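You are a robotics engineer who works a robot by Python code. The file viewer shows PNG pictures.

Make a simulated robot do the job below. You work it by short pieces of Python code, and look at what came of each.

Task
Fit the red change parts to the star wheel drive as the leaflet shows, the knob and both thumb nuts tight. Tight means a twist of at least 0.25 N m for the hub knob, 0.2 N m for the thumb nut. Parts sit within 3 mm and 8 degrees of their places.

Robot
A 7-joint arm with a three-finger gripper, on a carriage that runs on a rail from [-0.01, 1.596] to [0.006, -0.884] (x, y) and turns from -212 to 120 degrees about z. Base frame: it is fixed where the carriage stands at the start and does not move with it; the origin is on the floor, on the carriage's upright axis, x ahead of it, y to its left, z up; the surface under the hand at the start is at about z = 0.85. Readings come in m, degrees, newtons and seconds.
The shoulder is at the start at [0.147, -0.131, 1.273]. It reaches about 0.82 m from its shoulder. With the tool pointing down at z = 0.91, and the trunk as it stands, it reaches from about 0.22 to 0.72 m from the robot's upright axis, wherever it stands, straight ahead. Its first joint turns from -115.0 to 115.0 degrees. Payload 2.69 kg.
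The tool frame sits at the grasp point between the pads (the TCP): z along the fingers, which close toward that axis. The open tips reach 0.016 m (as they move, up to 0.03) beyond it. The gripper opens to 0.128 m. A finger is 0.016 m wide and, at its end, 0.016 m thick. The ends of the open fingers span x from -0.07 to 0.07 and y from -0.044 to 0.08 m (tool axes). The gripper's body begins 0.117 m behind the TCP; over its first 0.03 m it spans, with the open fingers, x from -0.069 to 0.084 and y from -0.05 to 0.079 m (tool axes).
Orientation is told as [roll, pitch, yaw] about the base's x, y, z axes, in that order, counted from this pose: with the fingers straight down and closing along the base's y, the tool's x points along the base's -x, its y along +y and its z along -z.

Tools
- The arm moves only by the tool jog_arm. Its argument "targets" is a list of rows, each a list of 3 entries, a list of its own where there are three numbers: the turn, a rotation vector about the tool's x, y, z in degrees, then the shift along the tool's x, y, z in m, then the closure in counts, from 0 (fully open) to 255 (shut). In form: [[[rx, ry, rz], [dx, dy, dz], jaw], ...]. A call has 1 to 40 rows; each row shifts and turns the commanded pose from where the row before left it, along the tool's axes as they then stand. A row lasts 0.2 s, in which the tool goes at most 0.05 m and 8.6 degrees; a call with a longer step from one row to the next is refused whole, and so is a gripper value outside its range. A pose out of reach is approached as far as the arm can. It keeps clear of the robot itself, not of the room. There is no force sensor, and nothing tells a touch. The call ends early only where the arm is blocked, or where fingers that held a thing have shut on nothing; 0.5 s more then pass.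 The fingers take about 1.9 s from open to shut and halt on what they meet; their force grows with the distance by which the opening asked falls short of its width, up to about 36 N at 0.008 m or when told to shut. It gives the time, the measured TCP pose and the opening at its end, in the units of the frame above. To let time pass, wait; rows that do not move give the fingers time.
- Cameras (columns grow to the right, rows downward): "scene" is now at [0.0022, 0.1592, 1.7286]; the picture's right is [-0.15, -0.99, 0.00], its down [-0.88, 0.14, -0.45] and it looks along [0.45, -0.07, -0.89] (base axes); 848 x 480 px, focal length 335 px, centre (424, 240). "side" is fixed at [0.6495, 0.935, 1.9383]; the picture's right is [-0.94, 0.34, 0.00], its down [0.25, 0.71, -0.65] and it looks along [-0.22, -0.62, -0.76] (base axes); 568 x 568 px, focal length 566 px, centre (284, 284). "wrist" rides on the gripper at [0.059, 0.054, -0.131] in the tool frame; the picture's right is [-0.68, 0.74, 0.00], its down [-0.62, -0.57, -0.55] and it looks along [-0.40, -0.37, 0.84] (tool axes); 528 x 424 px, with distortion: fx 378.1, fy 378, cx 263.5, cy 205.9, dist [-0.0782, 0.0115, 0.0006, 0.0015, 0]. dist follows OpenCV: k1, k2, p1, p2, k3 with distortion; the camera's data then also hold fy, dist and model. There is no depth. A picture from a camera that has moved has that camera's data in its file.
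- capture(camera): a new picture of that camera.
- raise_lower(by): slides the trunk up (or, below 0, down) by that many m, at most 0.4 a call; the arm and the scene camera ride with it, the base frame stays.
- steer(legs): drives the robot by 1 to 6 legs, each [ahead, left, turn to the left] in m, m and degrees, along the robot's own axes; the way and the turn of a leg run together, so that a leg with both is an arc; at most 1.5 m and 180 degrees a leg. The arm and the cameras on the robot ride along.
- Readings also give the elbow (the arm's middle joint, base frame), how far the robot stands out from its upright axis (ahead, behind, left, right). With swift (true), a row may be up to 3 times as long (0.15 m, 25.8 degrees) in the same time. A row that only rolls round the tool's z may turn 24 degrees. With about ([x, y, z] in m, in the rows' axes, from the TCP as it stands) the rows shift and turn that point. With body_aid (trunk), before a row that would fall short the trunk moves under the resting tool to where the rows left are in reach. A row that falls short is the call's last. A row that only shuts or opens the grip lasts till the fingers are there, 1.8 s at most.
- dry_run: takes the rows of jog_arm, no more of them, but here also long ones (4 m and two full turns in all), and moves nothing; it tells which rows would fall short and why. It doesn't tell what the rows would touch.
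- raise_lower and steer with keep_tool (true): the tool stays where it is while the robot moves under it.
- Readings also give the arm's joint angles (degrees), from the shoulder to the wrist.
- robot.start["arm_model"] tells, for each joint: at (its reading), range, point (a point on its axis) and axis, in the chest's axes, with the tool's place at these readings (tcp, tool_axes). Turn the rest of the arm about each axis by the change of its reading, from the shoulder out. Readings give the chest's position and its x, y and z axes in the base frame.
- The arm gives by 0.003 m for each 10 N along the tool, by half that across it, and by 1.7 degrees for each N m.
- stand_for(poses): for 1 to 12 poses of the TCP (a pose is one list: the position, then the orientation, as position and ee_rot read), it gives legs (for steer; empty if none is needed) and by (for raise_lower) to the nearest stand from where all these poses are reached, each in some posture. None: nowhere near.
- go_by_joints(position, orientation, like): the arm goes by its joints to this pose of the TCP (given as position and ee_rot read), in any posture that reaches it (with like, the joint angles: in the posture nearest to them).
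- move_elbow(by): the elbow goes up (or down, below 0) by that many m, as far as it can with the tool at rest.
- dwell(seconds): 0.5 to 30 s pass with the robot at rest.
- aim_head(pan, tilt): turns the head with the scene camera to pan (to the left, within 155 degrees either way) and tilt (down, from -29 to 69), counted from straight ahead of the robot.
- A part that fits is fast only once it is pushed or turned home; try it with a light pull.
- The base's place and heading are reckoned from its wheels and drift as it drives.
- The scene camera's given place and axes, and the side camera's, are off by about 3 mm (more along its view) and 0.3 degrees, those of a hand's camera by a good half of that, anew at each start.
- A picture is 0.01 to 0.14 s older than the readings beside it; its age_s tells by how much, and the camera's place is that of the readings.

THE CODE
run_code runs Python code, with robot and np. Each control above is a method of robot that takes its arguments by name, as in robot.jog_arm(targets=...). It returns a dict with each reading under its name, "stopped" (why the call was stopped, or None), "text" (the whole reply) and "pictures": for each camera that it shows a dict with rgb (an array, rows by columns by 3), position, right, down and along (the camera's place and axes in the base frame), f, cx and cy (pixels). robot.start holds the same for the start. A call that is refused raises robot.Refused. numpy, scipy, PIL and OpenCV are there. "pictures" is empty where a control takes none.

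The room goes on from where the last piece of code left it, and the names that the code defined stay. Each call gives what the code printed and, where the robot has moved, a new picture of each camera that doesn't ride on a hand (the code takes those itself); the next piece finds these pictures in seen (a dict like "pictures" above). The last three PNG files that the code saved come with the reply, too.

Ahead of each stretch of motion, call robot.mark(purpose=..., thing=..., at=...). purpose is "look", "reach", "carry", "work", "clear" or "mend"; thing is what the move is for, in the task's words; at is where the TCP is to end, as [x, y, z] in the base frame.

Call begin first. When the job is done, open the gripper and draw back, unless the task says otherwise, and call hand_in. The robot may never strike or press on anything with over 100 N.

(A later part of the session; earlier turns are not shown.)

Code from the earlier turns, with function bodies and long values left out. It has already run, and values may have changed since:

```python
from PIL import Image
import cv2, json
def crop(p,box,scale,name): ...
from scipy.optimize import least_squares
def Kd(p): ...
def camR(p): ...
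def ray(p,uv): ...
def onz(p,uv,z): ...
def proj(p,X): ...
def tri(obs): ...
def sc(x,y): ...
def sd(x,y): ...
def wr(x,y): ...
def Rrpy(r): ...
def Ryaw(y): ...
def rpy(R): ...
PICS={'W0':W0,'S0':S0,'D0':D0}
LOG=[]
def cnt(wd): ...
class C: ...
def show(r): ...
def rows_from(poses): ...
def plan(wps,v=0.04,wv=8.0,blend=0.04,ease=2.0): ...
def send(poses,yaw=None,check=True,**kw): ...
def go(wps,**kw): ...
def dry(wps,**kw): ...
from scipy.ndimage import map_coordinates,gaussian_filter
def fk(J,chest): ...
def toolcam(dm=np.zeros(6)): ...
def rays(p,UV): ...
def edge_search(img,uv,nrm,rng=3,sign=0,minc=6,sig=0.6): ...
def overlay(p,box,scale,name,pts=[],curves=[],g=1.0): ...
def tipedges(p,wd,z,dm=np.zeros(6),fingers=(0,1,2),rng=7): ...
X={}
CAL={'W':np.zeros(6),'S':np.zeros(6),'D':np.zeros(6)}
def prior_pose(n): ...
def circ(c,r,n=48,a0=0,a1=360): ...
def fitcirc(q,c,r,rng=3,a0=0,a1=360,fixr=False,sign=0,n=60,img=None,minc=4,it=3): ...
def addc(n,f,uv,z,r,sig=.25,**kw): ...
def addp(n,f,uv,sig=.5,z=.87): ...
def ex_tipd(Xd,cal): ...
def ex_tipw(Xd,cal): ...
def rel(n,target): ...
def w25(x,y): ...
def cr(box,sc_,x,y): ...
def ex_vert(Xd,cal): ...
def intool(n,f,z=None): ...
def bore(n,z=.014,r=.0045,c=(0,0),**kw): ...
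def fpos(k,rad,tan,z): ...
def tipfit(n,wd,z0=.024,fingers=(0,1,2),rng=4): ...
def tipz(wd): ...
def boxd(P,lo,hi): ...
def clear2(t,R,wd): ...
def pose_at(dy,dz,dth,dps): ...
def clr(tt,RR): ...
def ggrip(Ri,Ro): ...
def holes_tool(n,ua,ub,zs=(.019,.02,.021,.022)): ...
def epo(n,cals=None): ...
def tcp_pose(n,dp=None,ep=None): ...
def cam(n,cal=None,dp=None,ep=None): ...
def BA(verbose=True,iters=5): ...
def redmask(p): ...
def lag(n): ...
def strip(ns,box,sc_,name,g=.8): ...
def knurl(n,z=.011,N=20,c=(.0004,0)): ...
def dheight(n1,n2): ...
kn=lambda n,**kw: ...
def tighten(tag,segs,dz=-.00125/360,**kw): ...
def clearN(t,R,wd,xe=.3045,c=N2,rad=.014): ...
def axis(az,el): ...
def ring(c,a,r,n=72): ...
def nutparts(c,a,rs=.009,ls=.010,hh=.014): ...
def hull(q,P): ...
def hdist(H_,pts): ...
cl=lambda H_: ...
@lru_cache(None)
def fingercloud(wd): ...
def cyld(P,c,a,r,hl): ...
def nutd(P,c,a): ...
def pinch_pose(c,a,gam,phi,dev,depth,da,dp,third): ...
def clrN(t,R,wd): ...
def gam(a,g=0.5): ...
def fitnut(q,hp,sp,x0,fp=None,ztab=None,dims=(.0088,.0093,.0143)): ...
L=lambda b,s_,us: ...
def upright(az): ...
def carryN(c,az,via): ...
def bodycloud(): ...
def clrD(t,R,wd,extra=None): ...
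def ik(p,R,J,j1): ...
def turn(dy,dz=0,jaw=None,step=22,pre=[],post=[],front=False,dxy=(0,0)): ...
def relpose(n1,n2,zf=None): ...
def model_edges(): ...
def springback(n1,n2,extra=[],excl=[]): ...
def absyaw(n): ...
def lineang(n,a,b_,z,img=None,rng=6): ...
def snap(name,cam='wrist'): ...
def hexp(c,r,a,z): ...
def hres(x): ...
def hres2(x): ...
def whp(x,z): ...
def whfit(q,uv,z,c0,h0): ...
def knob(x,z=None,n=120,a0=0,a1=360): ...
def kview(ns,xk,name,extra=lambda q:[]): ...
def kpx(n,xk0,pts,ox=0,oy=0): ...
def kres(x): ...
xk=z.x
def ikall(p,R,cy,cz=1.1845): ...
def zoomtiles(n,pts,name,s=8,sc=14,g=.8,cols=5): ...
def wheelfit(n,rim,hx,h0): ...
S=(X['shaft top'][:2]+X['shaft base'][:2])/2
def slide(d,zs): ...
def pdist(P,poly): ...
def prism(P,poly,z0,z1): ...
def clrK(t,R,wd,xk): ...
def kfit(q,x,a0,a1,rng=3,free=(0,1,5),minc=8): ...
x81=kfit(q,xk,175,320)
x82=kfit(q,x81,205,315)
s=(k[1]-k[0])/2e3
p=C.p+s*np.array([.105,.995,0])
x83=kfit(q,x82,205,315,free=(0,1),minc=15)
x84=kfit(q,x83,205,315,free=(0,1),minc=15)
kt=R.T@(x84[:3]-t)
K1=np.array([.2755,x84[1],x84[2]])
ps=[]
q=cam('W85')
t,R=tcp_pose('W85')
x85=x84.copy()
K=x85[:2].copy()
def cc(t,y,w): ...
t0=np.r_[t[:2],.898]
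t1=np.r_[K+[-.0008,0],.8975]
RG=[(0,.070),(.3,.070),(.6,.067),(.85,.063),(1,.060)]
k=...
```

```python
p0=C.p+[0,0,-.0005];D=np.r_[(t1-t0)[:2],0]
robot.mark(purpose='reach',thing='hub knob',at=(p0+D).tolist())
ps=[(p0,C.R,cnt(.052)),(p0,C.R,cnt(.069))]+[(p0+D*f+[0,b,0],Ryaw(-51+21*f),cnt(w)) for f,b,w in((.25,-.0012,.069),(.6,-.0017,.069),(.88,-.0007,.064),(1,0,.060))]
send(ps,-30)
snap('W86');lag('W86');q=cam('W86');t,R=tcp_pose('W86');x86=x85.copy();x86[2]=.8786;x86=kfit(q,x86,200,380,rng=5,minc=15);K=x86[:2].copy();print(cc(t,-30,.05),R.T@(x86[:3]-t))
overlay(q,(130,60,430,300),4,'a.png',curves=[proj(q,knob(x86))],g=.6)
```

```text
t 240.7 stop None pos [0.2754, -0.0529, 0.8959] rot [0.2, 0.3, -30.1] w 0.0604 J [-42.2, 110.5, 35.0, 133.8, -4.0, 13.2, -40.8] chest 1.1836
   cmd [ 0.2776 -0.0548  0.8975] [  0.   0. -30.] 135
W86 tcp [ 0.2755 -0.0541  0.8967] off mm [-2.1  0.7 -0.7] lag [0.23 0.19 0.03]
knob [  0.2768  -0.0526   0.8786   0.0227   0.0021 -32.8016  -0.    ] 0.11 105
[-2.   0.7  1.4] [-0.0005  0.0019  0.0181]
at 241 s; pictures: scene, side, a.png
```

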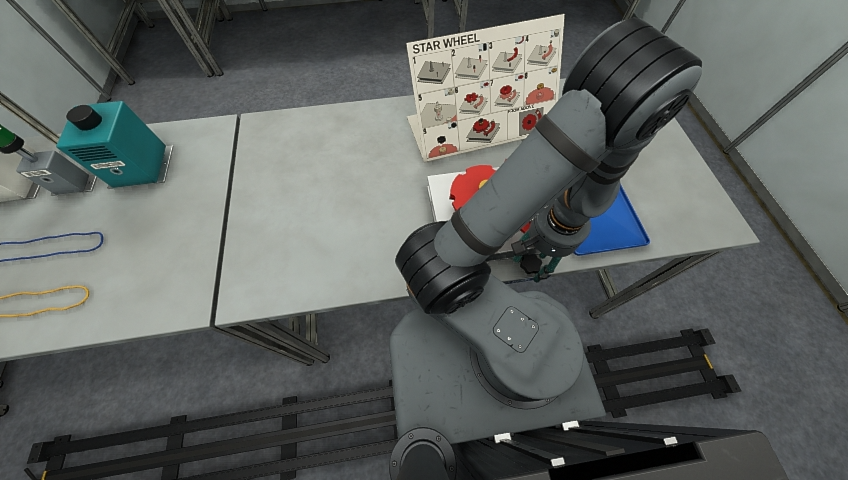

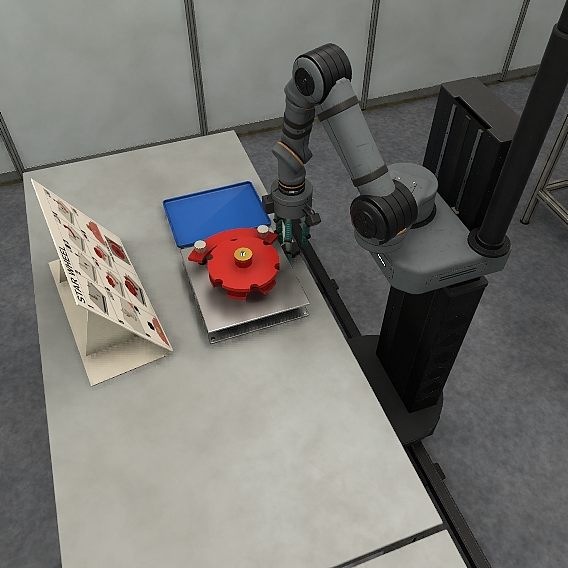

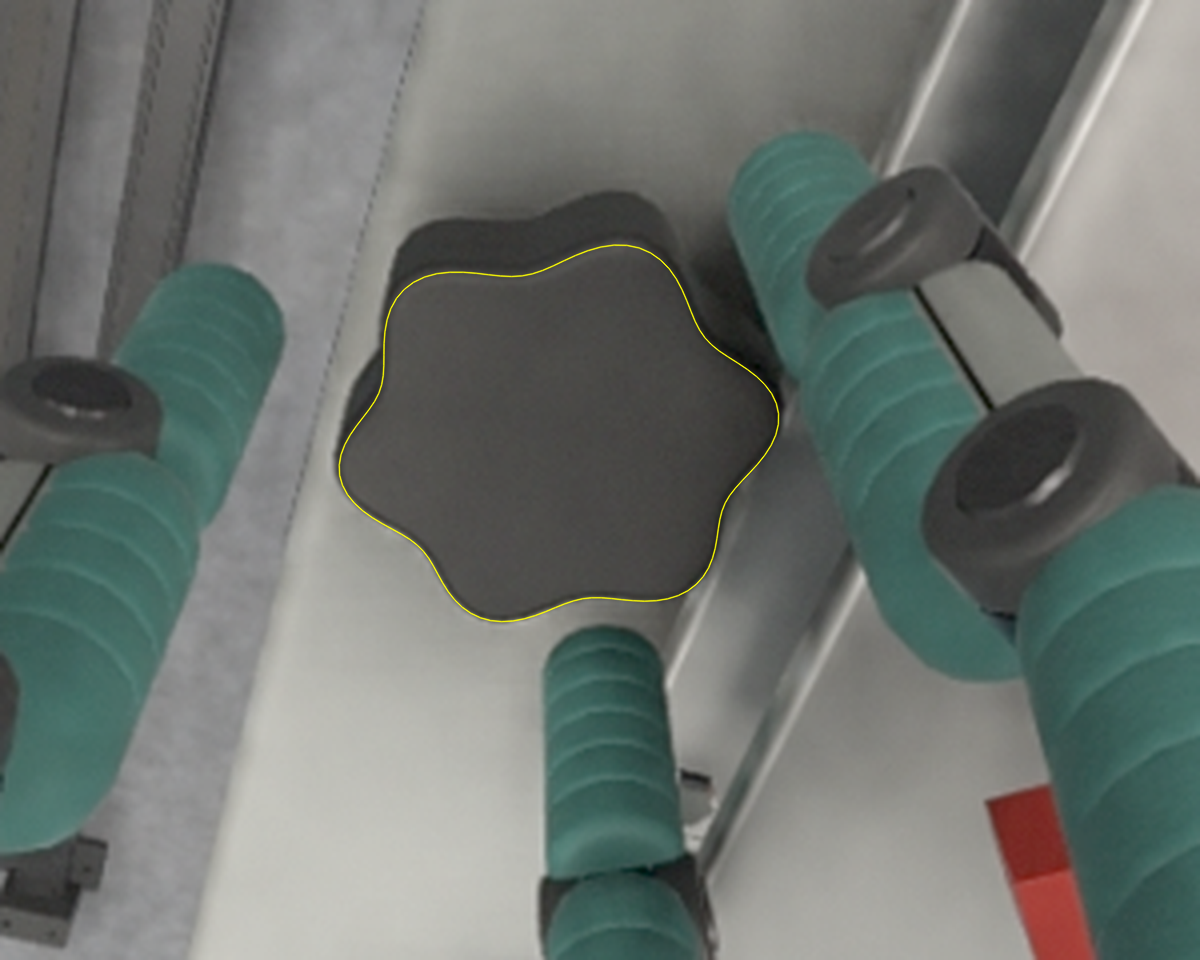

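```python
p=C.p+[.0009,.0012,.0004]
send([(p,C.R,cnt(.056)),(p,C.R,cnt(.043))]);snap('W87');print(LOG[-1][0]['gripper_width'])
overlay(cam('W87'),(130,60,430,300),3,'b.png',g=.6)
assert LOG[-1][0]['gripper_width']>.046
a=np.array([.4320,.0375,1.058])
robot.mark(purpose='carry',thing='hub knob',at=[.432,.0375,1.048])
wps=[([p[0]-.003,p[1],.99],-30,C.jaw),([.31,-.03,1.075],10,C.jaw),([a[0],a[1],1.075],105,C.jaw),(a,118,C.jaw)]
go(wps,v=.035,wv=8.4,blend=[.02,.04,.015])
snap('W88');lag('W88');q=cam('W88');overlay(q,(0,0,528,424),2,'a.png',pts=[proj(q,X[k]) for k in ['c near left','c near right','c far right','c far left']],curves=[proj(q,circ(np.r_[S,.995],.021))],g=.8)
```

```text
t 242.3 stop None pos [0.2755, -0.0517, 0.8972] rot [0.3, 0.0, -30.0] w 0.0476 J [-42.4, 110.8, 35.0, 134.0, -2.6, 12.8, -42.1] chest 1.1836
   cmd [ 0.2785 -0.0536  0.8979] [  0.   0. -30.] 169
0.0476
t 247.2 stop None pos [0.4299, 0.0375, 1.0577] rot [-0.2, -0.1, 118.0] w 0.0476 J [-45.1, 77.8, 13.9, 113.9, -16.2, 61.0, -167.2] chest 1.1832
   cmd [0.432  0.0375 1.058 ] [  0.   0. 118.] 169
W88 tcp [0.4297 0.0383 1.0584] off mm [-2.3  0.8  0.4] lag [ 0.14 -0.13  0.08]
at 247 s; pictures: scene, side, b.png, a.png
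```

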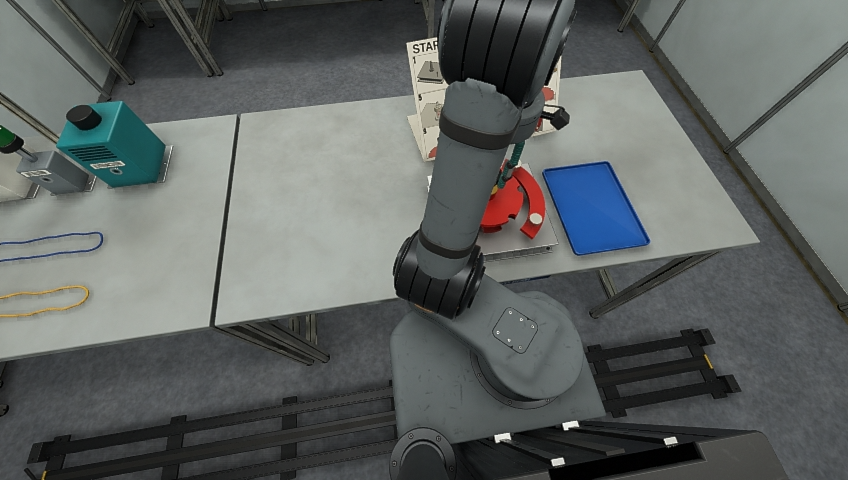

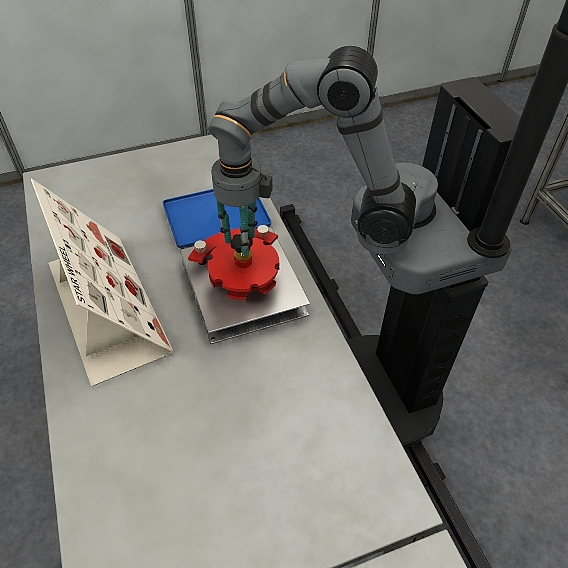

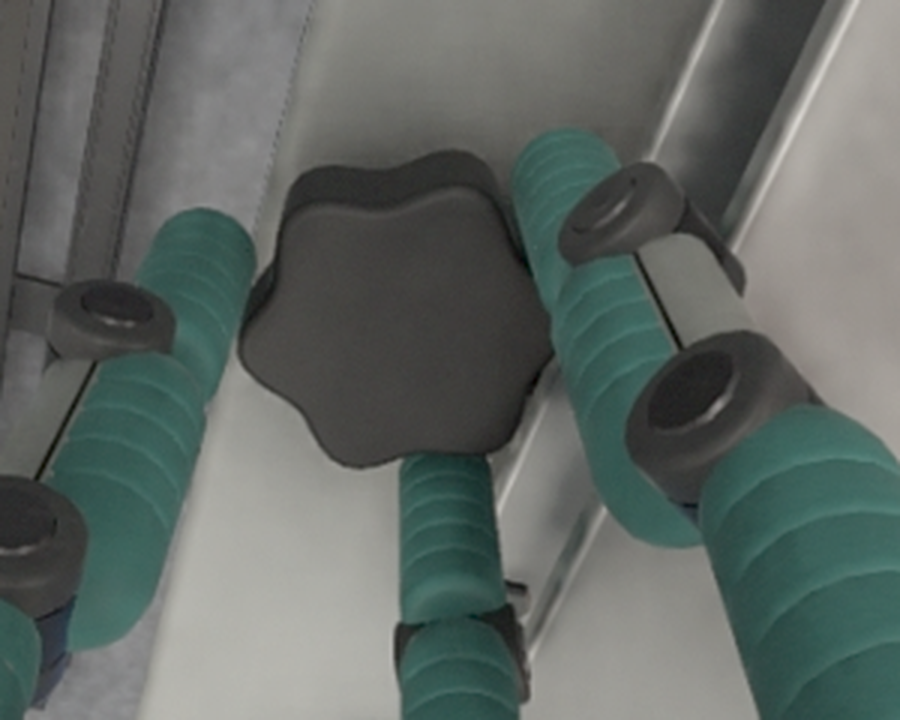

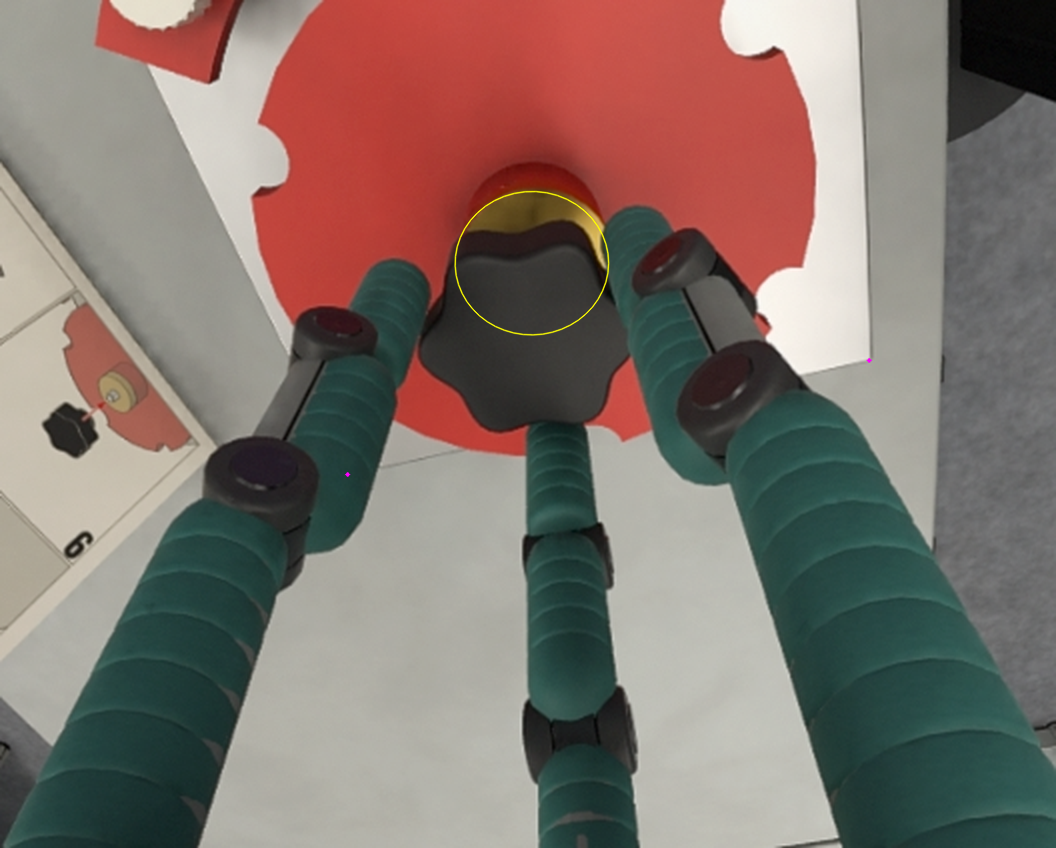

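```python
def cornerfit(n,uv,win=4):
    im=PICS[n]['rgb'][...,1].astype(np.float32);u=cv2.cornerSubPix(im,np.array([[uv]],np.float32),(win,win),(-1,-1),(3,40,1e-3))[0,0];return u.astype(float)
NP=whp([.4287,.0379,.085,30.4,7.6],.969)
def rimfit(n):
    q=cam(n);a=np.array([x for x in np.arange(0,360,1.) if abs((x-.4+30)%60-30)<19]);P=np.c_[np.cos(np.radians(a)),np.sin(np.radians(a)),0*a]
    c=np.array([.4287,.0379,.969]);uv=proj(q,c+.085*P);nr=proj(q,c+.086*P)-uv;nr/=np.linalg.norm(nr,axis=1)[:,None]
    ins=(uv>8).all(1)&(uv<[520,416]).all(1);uv,nr,P=uv[ins],nr[ins],P[ins];im=q['rgb'].astype(float)
    at=lambda u:im[u[:,1].round().astype(int),u[:,0].round().astype(int)];ci,co=at(uv-5*nr),at(uv+5*nr)
    m=(ci[:,0]>1.8*ci[:,1])&(co[:,1]>100)&(abs(co[:,0]-co[:,1])<25)
    e,ok=edge_search(im[...,1],uv,nr,rng=3,sign=1,minc=10);m&=ok
    Q=np.array([onz(q,u,.969) for u in e[m]])[:,:2];z=least_squares(lambda x:(np.linalg.norm(Q-x[:2],axis=1)-x[2])*1e3,[c[0],c[1],.085],loss='cauchy',f_scale=.2,x_scale=1e-3);print(n,'wheel rim',z.x,m.sum(),z.fun.std().round(2));return z.x
for n in('W78','W79','W80','W88'):
    c_=rimfit(n);addp(n,'w2c',proj(cam(n),np.r_[c_[:2],.969])[0],sig=.4,z=.969)
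e=addc('W80','shaft top',None,1.0035,.004,rng=2,sign=-1,a0=170,a1=320,fixr=True)
addp('W88','c near left',wr(872,360.5));BA(['shaft top','w2c'])
q=cam('W88');t,R=tcp_pose('W88');x88=x86.copy();x88[:3]=t+R@[0,0,.0188];x88[5]+=148;x88=kfit(q,x88,0,160,rng=4,minc=8);kt=R.T@(x88[:3]-t);print('knob in tool',kt)
cw=fitcirc(q,np.r_[S,.995],.021,rng=3,a0=200,a1=315,fixr=True,sign=-1,img=q['rgb'][...,1])[0];print('washer',cw)
q0=cam('W80');print('washer in W80',fitcirc(q0,np.r_[S,.995],.021,rng=3,sign=-1,img=q0['rgb'][...,1])[:2])
print('knob bottom',t+R@(kt+[0,0,.028]),'axis',t+R@[0,0,.047],X['shaft top'])
overlay(q,(190,70,340,230),6,'a.png',curves=[proj(q,knob(x88)),proj(q,knob(x88,x88[2]-.0135)),proj(q,circ(cw,.021))],g=.6)
```

```text
W78 wheel rim [0.4287 0.0377 0.0846] 94 0.14
W79 wheel rim [0.4285 0.0374 0.0849] 96 0.15
W80 wheel rim [0.4297 0.0374 0.0849] 97 0.12
W88 wheel rim [0.4287 0.0378 0.0847] 118 0.14
W80 shaft top [0.4298 0.0379 1.0035] r 0.0040 res 0.11 n 60
chi2 153.8 n 208
W [1.13 0.41 0.26] [ 0.17  -0.223 -0.023] sd [0.19 0.2  0.33]
E2 [-0.03 -1.07 -0.03] [-0.   0.   0.1] sd [0.37 0.71 0.1 ]
shaft top        [0.4293 0.0381 1.0035] [0.32 0.31 0.45] 10 {}
w2c              [0.429  0.0377 0.9692] [0.37 0.4  0.72] 4 {}
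knob [  0.4305   0.0389   1.0393   0.0227   0.0021 112.4892  -0.    ] 0.19 102
knob in tool [-0.0003 -0.0005  0.0188]
washer [0.4285 0.0376 0.995 ]
washer in W80 (array([0.4287, 0.0378, 0.995 ]), np.float64(0.021115482291851843))
knob bottom [0.4305 0.0389 1.0113] axis [0.4303 0.0384 1.0111] [0.4293 0.0381 1.0035]
at 247 s; pictures: a.png
```

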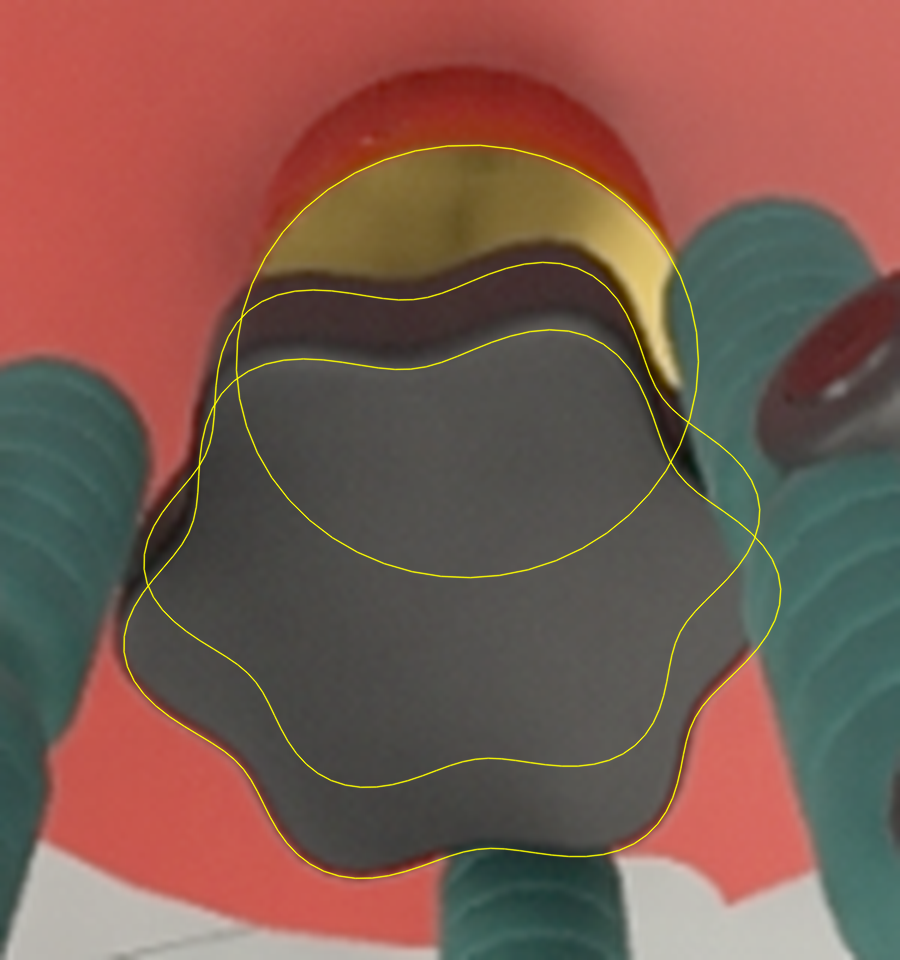

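```python
slide([-.0011,-.0004],[-.004,-.0075,-.0095])
snap('W89');lag('W89');c_=rimfit('W89');t,R=tcp_pose('W89');print('axis - shaft mm',((t+R@[0,0,.047])[:2]-(c_[:2]+X['shaft top'][:2]-X['w2c'][:2]))*1e3)
q=cam('W89');x89=x88.copy();x89[:3]=t+R@kt;x89=kfit(q,x89,0,160,rng=4,minc=8);print('knob in tool',R.T@(x89[:3]-t))
overlay(q,(190,70,340,230),5,'a.png',curves=[proj(q,knob(x89))],g=.6)
snap('D89','side');overlay(cam('D89'),(218,225,268,275),14,'b.png',g=.6)
for l in LOG:
    if 150<l[0]['clock']<182: print(l[0]['clock'],l[0]['position'],l[0]['ee_rot'][2],l[0]['gripper_width'],l[1][2].round(4),rpy(l[2])[2].round(1),l[3])
```

```text
t 248.2 stop None pos [0.4294, 0.0373, 1.0488] rot [-0.1, -0.1, 117.9] w 0.0476 J [-45.5, 78.4, 15.0, 115.1, -15.3, 58.2, -166.6] chest 1.1832
   cmd [0.4309 0.0371 1.0485] [  0.   0. 118.] 169
W89 tcp [0.4291 0.0371 1.0489] off mm [-1.8  0.   0.4] lag [ 0.15 -0.14  0.03]
W89 wheel rim [0.4294 0.037  0.0849] 121 0.13
axis - shaft mm [-0.4689 -0.1951]
knob [  0.4294   0.0377   1.0301   0.0227   0.0021 112.4933  -0.    ] 0.2 102
knob in tool [-0.0003 -0.0005  0.0188]
151.0 [0.349, -0.0591, 0.9788] 125.4 0.0267 0.9788 125.0 207
154.4 [0.349, -0.0586, 0.9776] 165.0 0.0263 0.9776 165.0 207
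158.7 [0.3497, -0.0596, 0.9788] 125.3 0.0268 0.9779 125.0 207
162.1 [0.3491, -0.0591, 0.9781] 164.8 0.0267 0.9768 165.0 207
166.9 [0.3491, -0.0589, 0.9777] 125.1 0.0267 0.9768 125.0 207
170.3 [0.3482, -0.0585, 0.9754] 164.9 0.0262 0.9757 165.0 207
175.0 [0.3483, -0.0585, 0.9752] 125.0 0.0262 0.9757 125.0 225
177.6 [0.3509, -0.0593, 0.9749] -91.8 0.0262 0.9749 -92.0 225
178.7 [0.351, -0.0593, 0.9748] -128.8 0.0262 0.9748 -129.0 225
179.8 [0.351, -0.0595, 0.9747] -165.2 0.0262 0.9746 -166.0 225
180.7 [0.3509, -0.0593, 0.9747] -177.6 0.0262 0.9746 -178.0 225
181.4 [0.351, -0.0602, 0.9744] -177.6 0.04 0.9746 -178.0 175
at 248 s; pictures: scene, side, a.png, b.png
```

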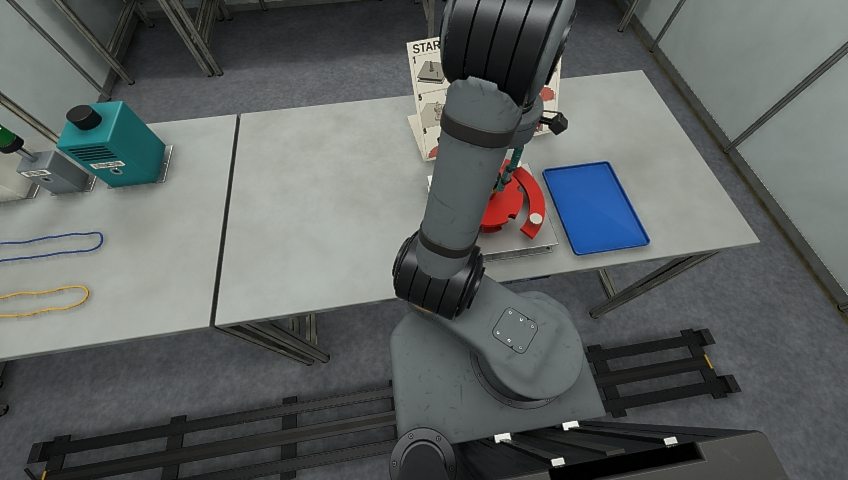

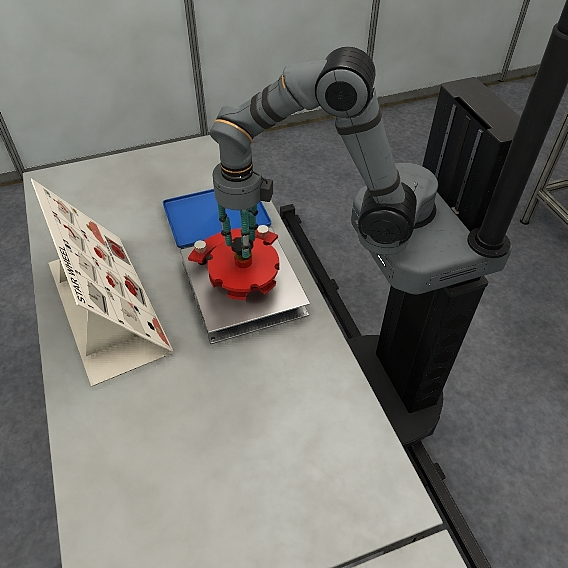

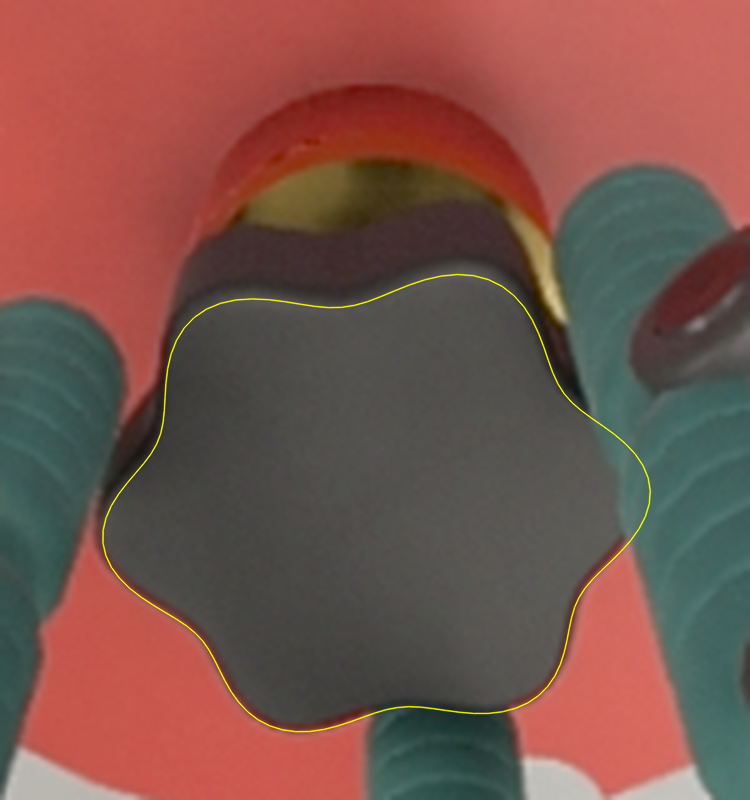

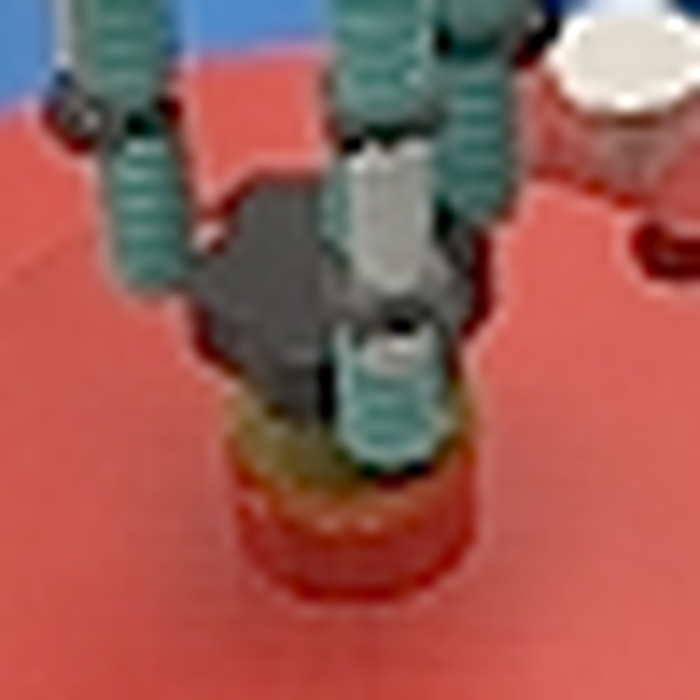

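```python
def kstate(n):
    t,R=tcp_pose(n);l=lag(n);tc=toolcam(CAL['W']);tc['rgb']=PICS[n]['rgb']
    return l
robot.mark(purpose='work',thing='hub knob',at=[float(C.p[0]),float(C.p[1]),1.0418])
turn(-328,dz=-.003,front=True,dxy=(.0003,.0001))
snap('W90');lag('W90');rimfit('W90')
send([(C.p+[0,0,.004],C.R,C.jaw)])
snap('W91');lag('W91');rimfit('W91')
Image.fromarray(np.hstack([gam(PICS[n]['rgb'],.7)[60:240,170:360] for n in('W89','W90','W91')])).resize((1425,450),Image.LANCZOS).save('a.png')
```

```text
t 251.8 stop None pos [0.4294, 0.0381, 1.0459] rot [-0.2, 0.2, 150.0] w 0.0476 J [-57.1, 90.6, 20.4, 106.6, -16.4, 61.7, 159.8] chest 1.1816
   cmd [0.4312 0.0372 1.0455] [  0.   0. 150.] 169
W90 tcp [0.4295 0.0379 1.0461] off mm [-1.7  0.7  0.6] lag [ 0.02 -0.3   0.08]
W90 wheel rim [0.4296 0.0378 0.085 ] 114 0.15
t 252.2 stop None pos [0.4295, 0.0381, 1.046] rot [-0.2, 0.1, 150.0] w 0.0476 J [-57.1, 90.5, 20.3, 106.7, -16.5, 61.9, 159.9] chest 1.1803
   cmd [0.4312 0.0372 1.0495] [  0.   0. 150.] 169
W91 tcp [0.4295 0.0379 1.0462] off mm [-1.7  0.7 -3.3] lag [ 0.06 -0.19  0.05]
W91 wheel rim [0.4295 0.0379 0.0851] 114 0.14
at 252 s; pictures: scene, side, a.png
```

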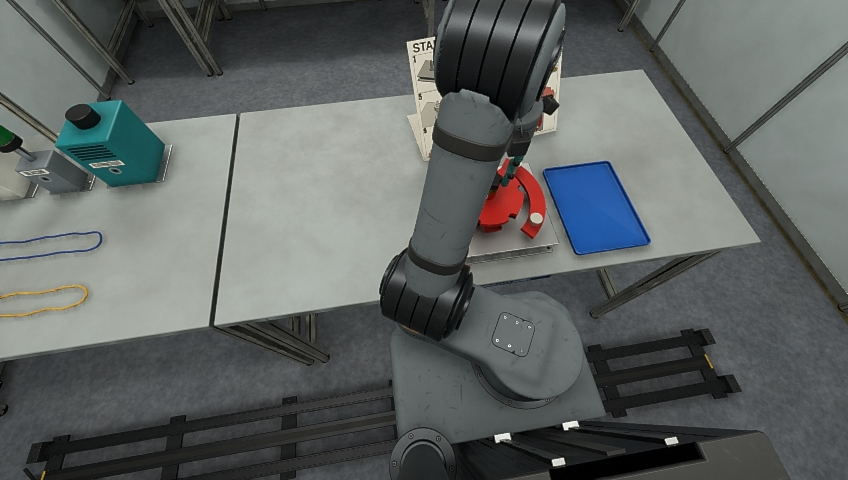

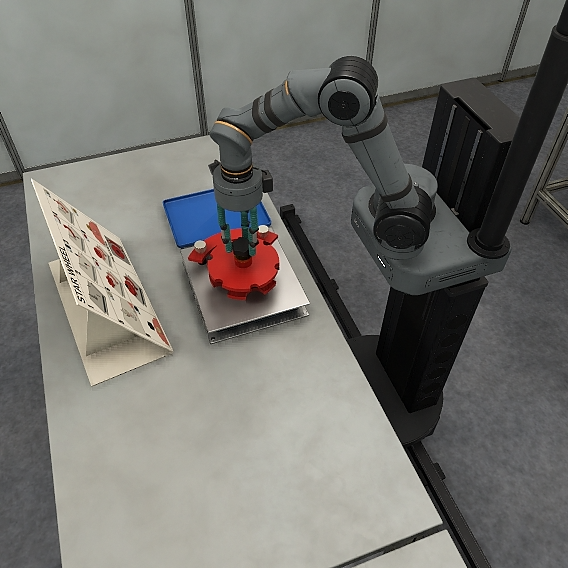

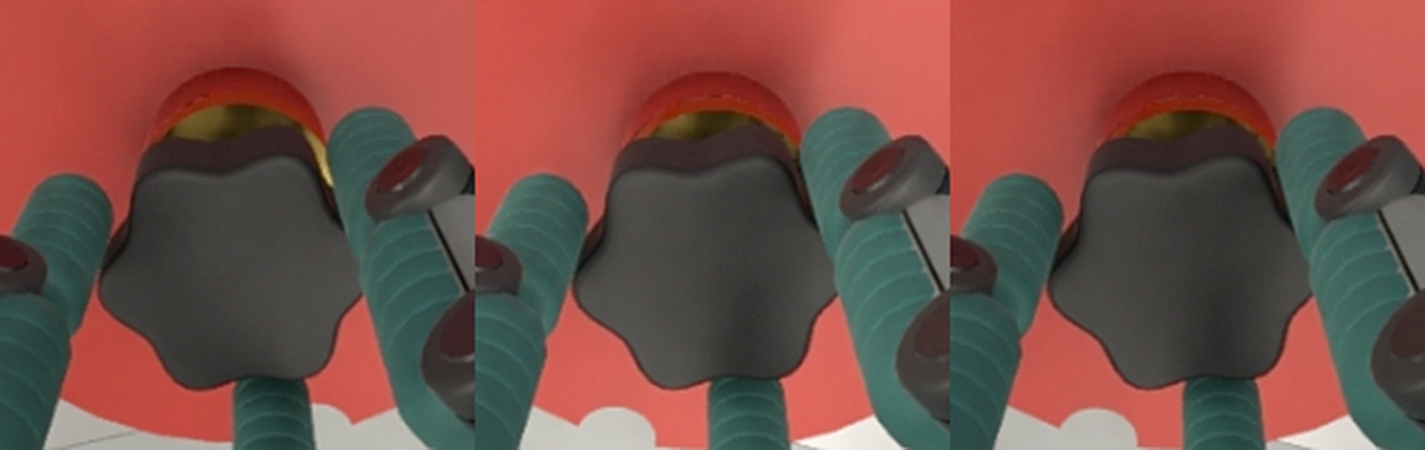

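```python
JO=cnt(.061)
def unwind(dz=0,dy=328):
    n=int(np.ceil(dy/23))+1;w_=np.ones(n);w_[0]=w_[-1]=.5;f=np.cumsum(w_)/w_.sum()
    return [(C.p+[0,0,dz*a],Ryaw(C.yaw+dy*a),JO) for a in f]
p=C.p-[0,0,.004];pre=[(p,C.R,C.jaw),(p,C.R,JO)];ps=[(a-[0,0,.004],b,c) for a,b,c in unwind(-.002)]
send(pre+ps+[(ps[-1][0],ps[-1][1],169)],C.yaw+328)
snap('W92');lag('W92')
turn(-328,dz=-.0014,step=23)
snap('W93');l=lag('W93')
if l<.5:
    ps=unwind();send([(C.p,C.R,JO)]+ps+[(ps[-1][0],ps[-1][1],169)],C.yaw+328)
    snap('W94');lag('W94')
    turn(-328,dz=-.0014,step=23)
    snap('W95');l=lag('W95')
ns=[n for n in('W92','W93','W94','W95') if n in PICS]
Image.fromarray(np.hstack([gam(PICS[n]['rgb'],.7)[60:240,170:360] for n in ns])).resize((380*len(ns),360),Image.LANCZOS).save('a.png')
```

```text
t 261.4 stop None pos [0.4285, 0.0371, 1.0446] rot [-0.2, -0.2, 117.9] w 0.0476 J [-46.9, 80.2, 16.3, 114.6, -15.0, 57.5, -166.8] chest 1.1842
   cmd [0.4312 0.0372 1.0435] [  0.   0. 118.] 169
W92 tcp [0.4287 0.0372 1.0449] off mm [-2.5  0.   1.4] lag [ 0.26 -0.08  0.05]
t 265.2 stop None pos [0.4288, 0.0373, 1.043] rot [-0.1, 0.2, 149.9] w 0.0477 J [-56.6, 90.0, 20.4, 107.2, -16.4, 61.2, 160.2] chest 1.1799
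   cmd [0.4312 0.0372 1.0421] [  0.   0. 150.] 169
W93 tcp [0.429  0.0377 1.0429] off mm [-2.2  0.5  0.8] lag [-0.02 -0.19 -0.02]
t 270.3 stop None pos [0.429, 0.0377, 1.0428] rot [0.0, 0.0, 118.0] w 0.0484 J [-46.6, 79.7, 16.2, 115.0, -15.0, 56.9, -166.3] chest 1.1836
   cmd [0.4312 0.0372 1.0421] [  0.   0. 118.] 169
W94 tcp [0.4288 0.0378 1.0425] off mm [-2.4  0.6  0.4] lag [ 0.04 -0.07  0.11]
t 273.9 stop None pos [0.4306, 0.0379, 1.0402] rot [0.0, 0.1, 149.8] w 0.0484 J [-57.3, 90.7, 21.1, 106.9, -16.3, 60.7, 160.4] chest 1.182
   cmd [0.4312 0.0372 1.0407] [  0.   0. 150.] 169
W95 tcp [0.4299 0.0381 1.0409] off mm [-1.3  0.9  0.2] lag [-0.04 -0.09 -0.06]
at 274 s; pictures: scene, side, a.png
```

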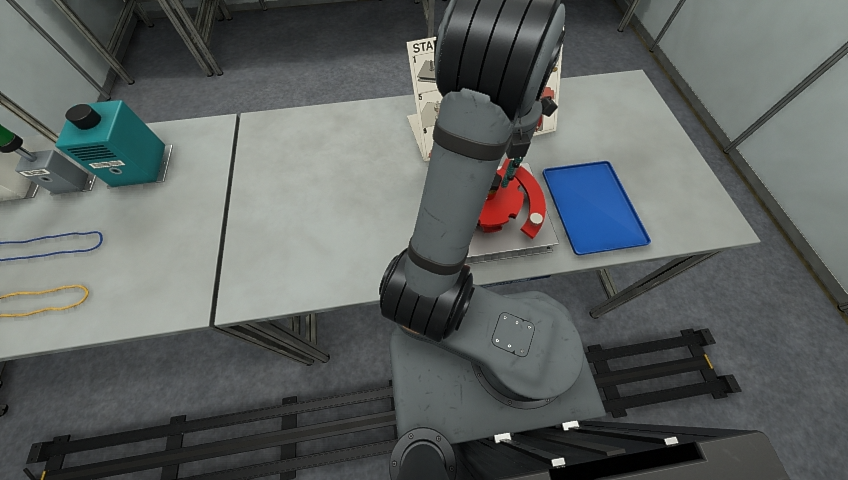

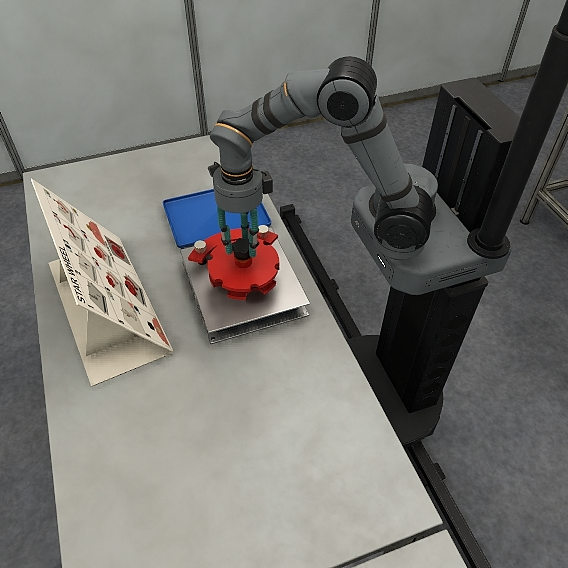

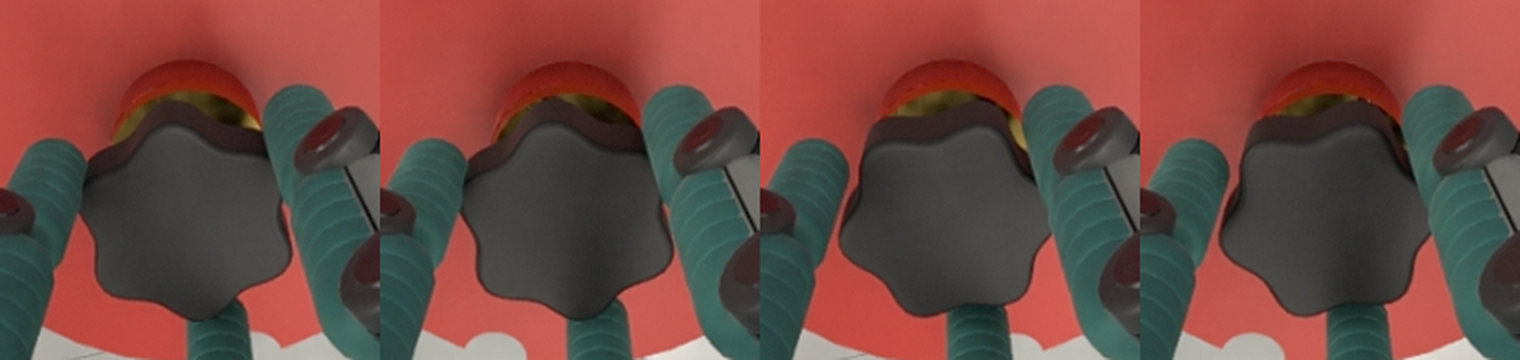

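```python
def kang(n):
    q=cam(n);t,R=tcp_pose(n);y=rpy(R)[2];best=None
    im=gam(q['rgb'],.7)[...,0].astype(float)
    for a in np.arange(0,60,2.):
        x=xk.copy();x[:3]=np.r_[X['shaft top'][:2],1.0235];x[3]=.023;x[5]=a
        def sm(dr):
            z=x.copy();z[3]+=dr;u=proj(q,knob(z,n=150,a0=y+317.5-85,a1=y+317.5+85));return map_coordinates(im,[u[:,1],u[:,0]],order=1)
        s=(sm(.001)-sm(-.001)).mean()
        if best is None or s>best[0]:best=(s,x)
    q2=dict(q);q2['rgb']=np.repeat(q['rgb'][...,:1],3,2);x=kfit(q2,best[1],y+317.5-85,y+317.5+85,minc=15);print(n,'knob world angle',round(x[5]%60,1),'in hand',round((x[5]-y)%60,1));return x
kang('W94');kang('W95')
ps=unwind();send([(C.p,C.R,JO)]+ps+[(ps[-1][0],ps[-1][1],171)],C.yaw+328)
snap('W96');lag('W96');kang('W96')
turn(-230,dz=-.001,step=23);snap('W97');l=lag('W97');kang('W97')
if l<.35: turn(-98,dz=-.0004,step=23);snap('W98');l=lag('W98');kang('W98')
ns=[n for n in('W96','W97','W98') if n in PICS]
Image.fromarray(np.hstack([gam(PICS[n]['rgb'],.7)[60:240,170:360] for n in ns])).resize((380*len(ns),360),Image.LANCZOS).save('a.png')
```

```text
knob [ 0.4293  0.0391  1.0235  0.023   0.0021 56.4992 -0.    ] 0.17 94
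W94 knob world angle 56.5 in hand 58.4
knob [ 0.4301  0.0381  1.0235  0.023   0.0021 28.6758 -0.    ] 0.1 97
W95 knob world angle 28.7 in hand 58.7
t 279.1 stop None pos [0.4305, 0.0377, 1.04] rot [-0.2, -0.4, 117.9] w 0.0484 J [-46.8, 80.0, 16.7, 114.6, -14.9, 57.3, -166.7] chest 1.1836
   cmd [0.4312 0.0372 1.0407] [  0.   0. 118.] 171
W96 tcp [0.43   0.0382 1.041 ] off mm [-1.2  1.   0.3] lag [0.42 0.06 0.09]
knob [ 0.4304  0.0386  1.0235  0.023   0.0021 29.0399 -0.    ] 0.2 93
W96 knob world angle 29.0 in hand 31.0
t 281.7 stop None pos [0.4303, 0.0377, 1.0392] rot [0.2, 0.0, -112.1] w 0.0485 J [-56.0, 89.4, 20.6, 108.5, -15.8, 59.3, 62.6] chest 1.1838
   cmd [0.4312 0.0372 1.0397] [   0.    0. -112.] 171
W97 tcp [0.4293 0.0377 1.0395] off mm [-1.9  0.5 -0.2] lag [-0.06 -0.17  0.11]
knob [ 0.4301  0.0382  1.0235  0.023   0.0021 39.5402 -0.    ] 0.1 92
W97 knob world angle 39.5 in hand 31.4
t 283.3 stop None pos [0.4304, 0.0377, 1.0388] rot [0.0, 0.2, 149.9] w 0.0485 J [-61.2, 94.5, 23.4, 104.3, -16.4, 61.1, 160.4] chest 1.1845
   cmd [0.4312 0.0372 1.0393] [  0.   0. 150.] 171
W98 tcp [0.4303 0.038  1.0394] off mm [-0.9  0.8  0.1] lag [-0.05 -0.16 -0.04]
knob [ 0.4308  0.0371  1.0235  0.023   0.0021 61.5212 -0.    ] 0.09 93
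W98 knob world angle 1.5 in hand 31.6
at 283 s; pictures: scene, side, a.png
```

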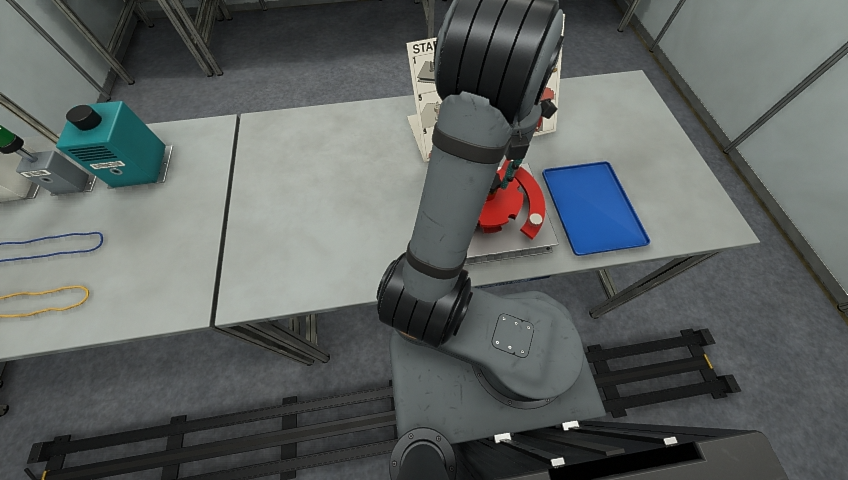

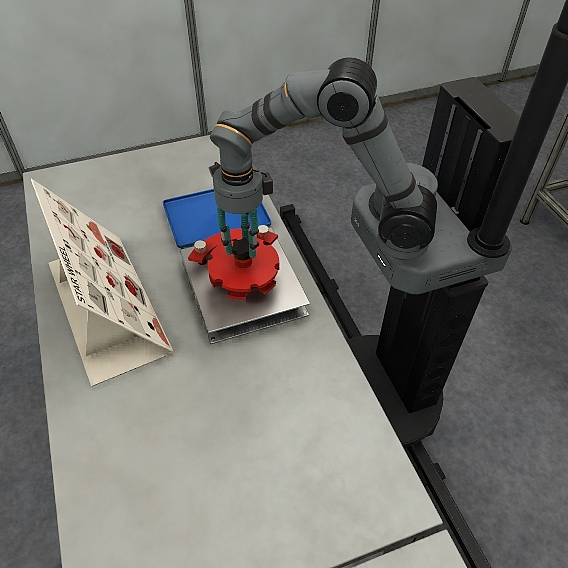

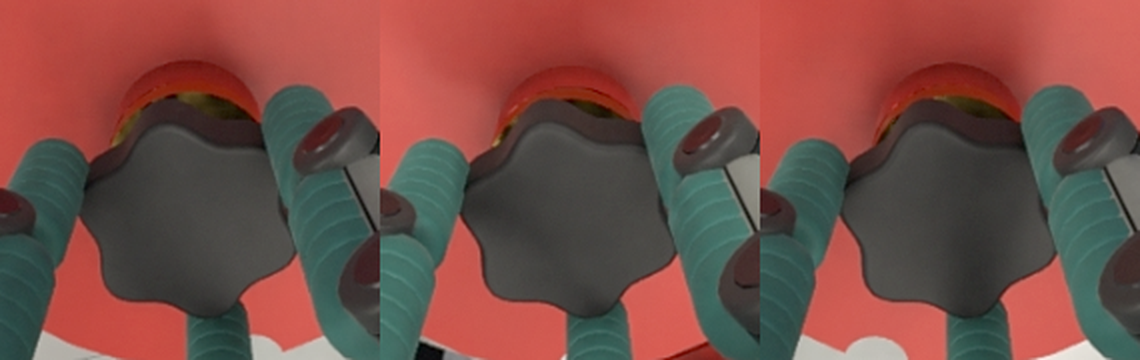

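```python
ps=unwind();send([(C.p,C.R,JO)]+ps+[(ps[-1][0],ps[-1][1],171)],C.yaw+328)
snap('W99');lag('W99');kang('W99');ns=['W99']
for i,dy in enumerate((-110,-110,-108)):
    turn(dy,dz=-.0004,step=23);n='W100_%d'%i;snap(n);l=lag(n);kang(n);ns.append(n)
    if l>.35: break
Image.fromarray(np.hstack([gam(PICS[n]['rgb'],.7)[60:240,170:360] for n in ns])).resize((380*len(ns),360),Image.LANCZOS).save('a.png')
```

```text
t 292.7 stop None pos [0.4277, 0.0382, 1.0403] rot [-0.1, -0.4, 118.2] w 0.0478 J [-44.9, 77.9, 15.8, 116.2, -14.6, 56.3, -166.5] chest 1.1828
   cmd [0.4312 0.0372 1.0393] [  0.   0. 118.] 171
W99 tcp [0.4277 0.0381 1.0408] off mm [-3.5  0.9  1.5] lag [0.37 0.08 0.38]
knob [ 0.4285  0.0384  1.0235  0.023   0.0021  1.4692 -0.    ] 0.1 96
W99 knob world angle 1.5 in hand 3.1
t 294.3 stop None pos [0.4312, 0.0379, 1.0385] rot [0.3, -0.3, 7.7] w 0.0478 J [-51.4, 84.9, 18.6, 111.9, -14.8, 57.8, -57.0] chest 1.183
   cmd [0.4312 0.0372 1.0389] [0. 0. 8.] 171
W100_0 tcp [0.4303 0.0379 1.0391] off mm [-0.9  0.7  0.2] lag [ 0.37 -0.25 -0.2 ]
knob [ 0.4291  0.0381  1.0235  0.023   0.0021 10.7134 -0.    ] 0.11 97
W100_0 knob world angle 10.7 in hand 2.9
t 295.8 stop None pos [0.4308, 0.0394, 1.0382] rot [0.0, 0.2, -100.8] w 0.0488 J [-55.6, 89.0, 20.7, 108.4, -15.7, 59.6, 51.2] chest 1.181
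   cmd [0.4312 0.0372 1.0385] [   0.    0. -102.] 171
W100_1 tcp [0.4299 0.0384 1.039 ] off mm [-1.3  1.2  0.5] lag [ 0.18 -0.04  1.32]
knob [ 0.4307  0.039   1.0235  0.023   0.0021 48.9488 -0.    ] 0.08 102
W100_1 knob world angle 48.9 in hand 29.6
at 296 s; pictures: scene, side, a.png
```

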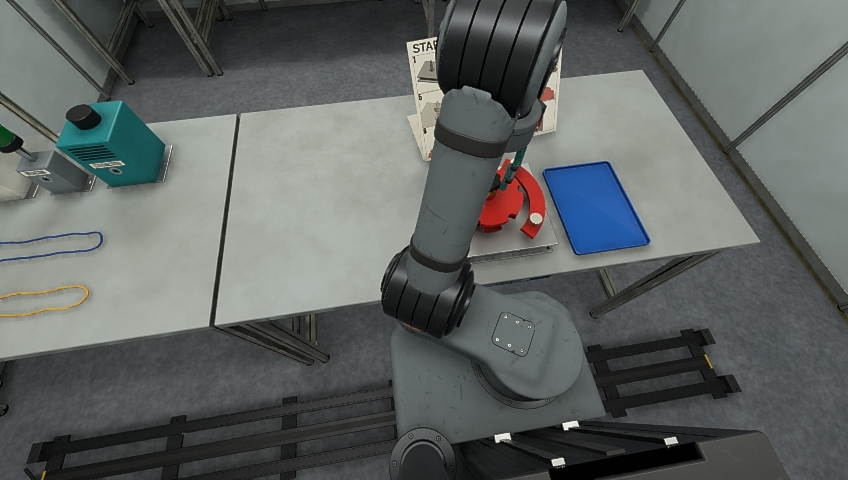

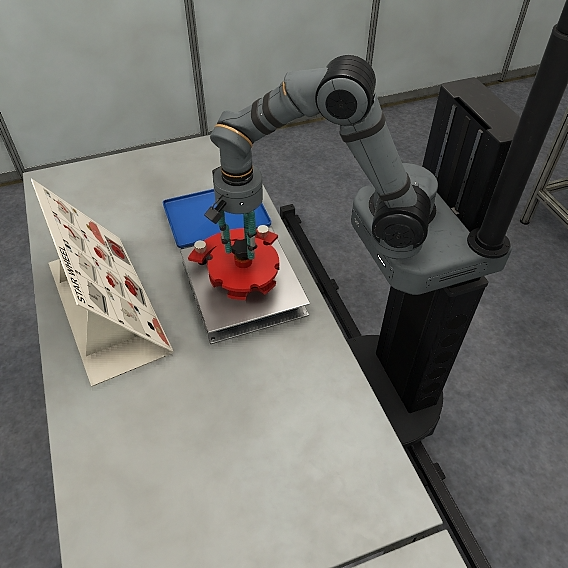

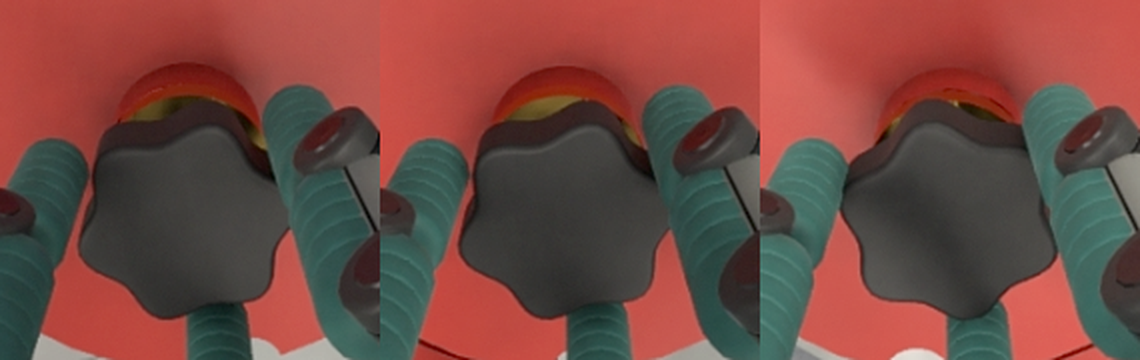

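```python
p0=C.p.copy();robot.mark(purpose='clear',thing='hub knob',at=[.43,.25,1.14])
ps,y=plan([([p0[0],p0[1],1.12],-102,cnt(.085)),([.43,.25,1.14],-95,0)],blend=.04)
ps=[(a,b,min(j,cnt(.07))) for a,b,j in ps]
send([(p0,C.R,cnt(.07))]+ps,y)
snap('W101');snap('S101','scene');snap('D101','side')
q=cam('W101');overlay(q,(0,0,528,424),2,'a.png',g=.8)
overlay(cam('S101'),(400,90,600,290),5,'b.png',g=.8);overlay(cam('D101'),(170,200,320,350),6,'c.png',g=.8)
```

```text
t 299.2 stop None pos [0.4285, 0.2492, 1.1407] rot [0.0, -0.1, -95.0] w 0.1268 J [-68.2, 66.2, 8.9, 99.2, -24.8, 85.4, 72.3] chest 1.1811
   cmd [0.43 0.25 1.14] [  0.   0. -95.] 0
at 299 s; pictures: scene, side, a.png, b.png, c.png
```

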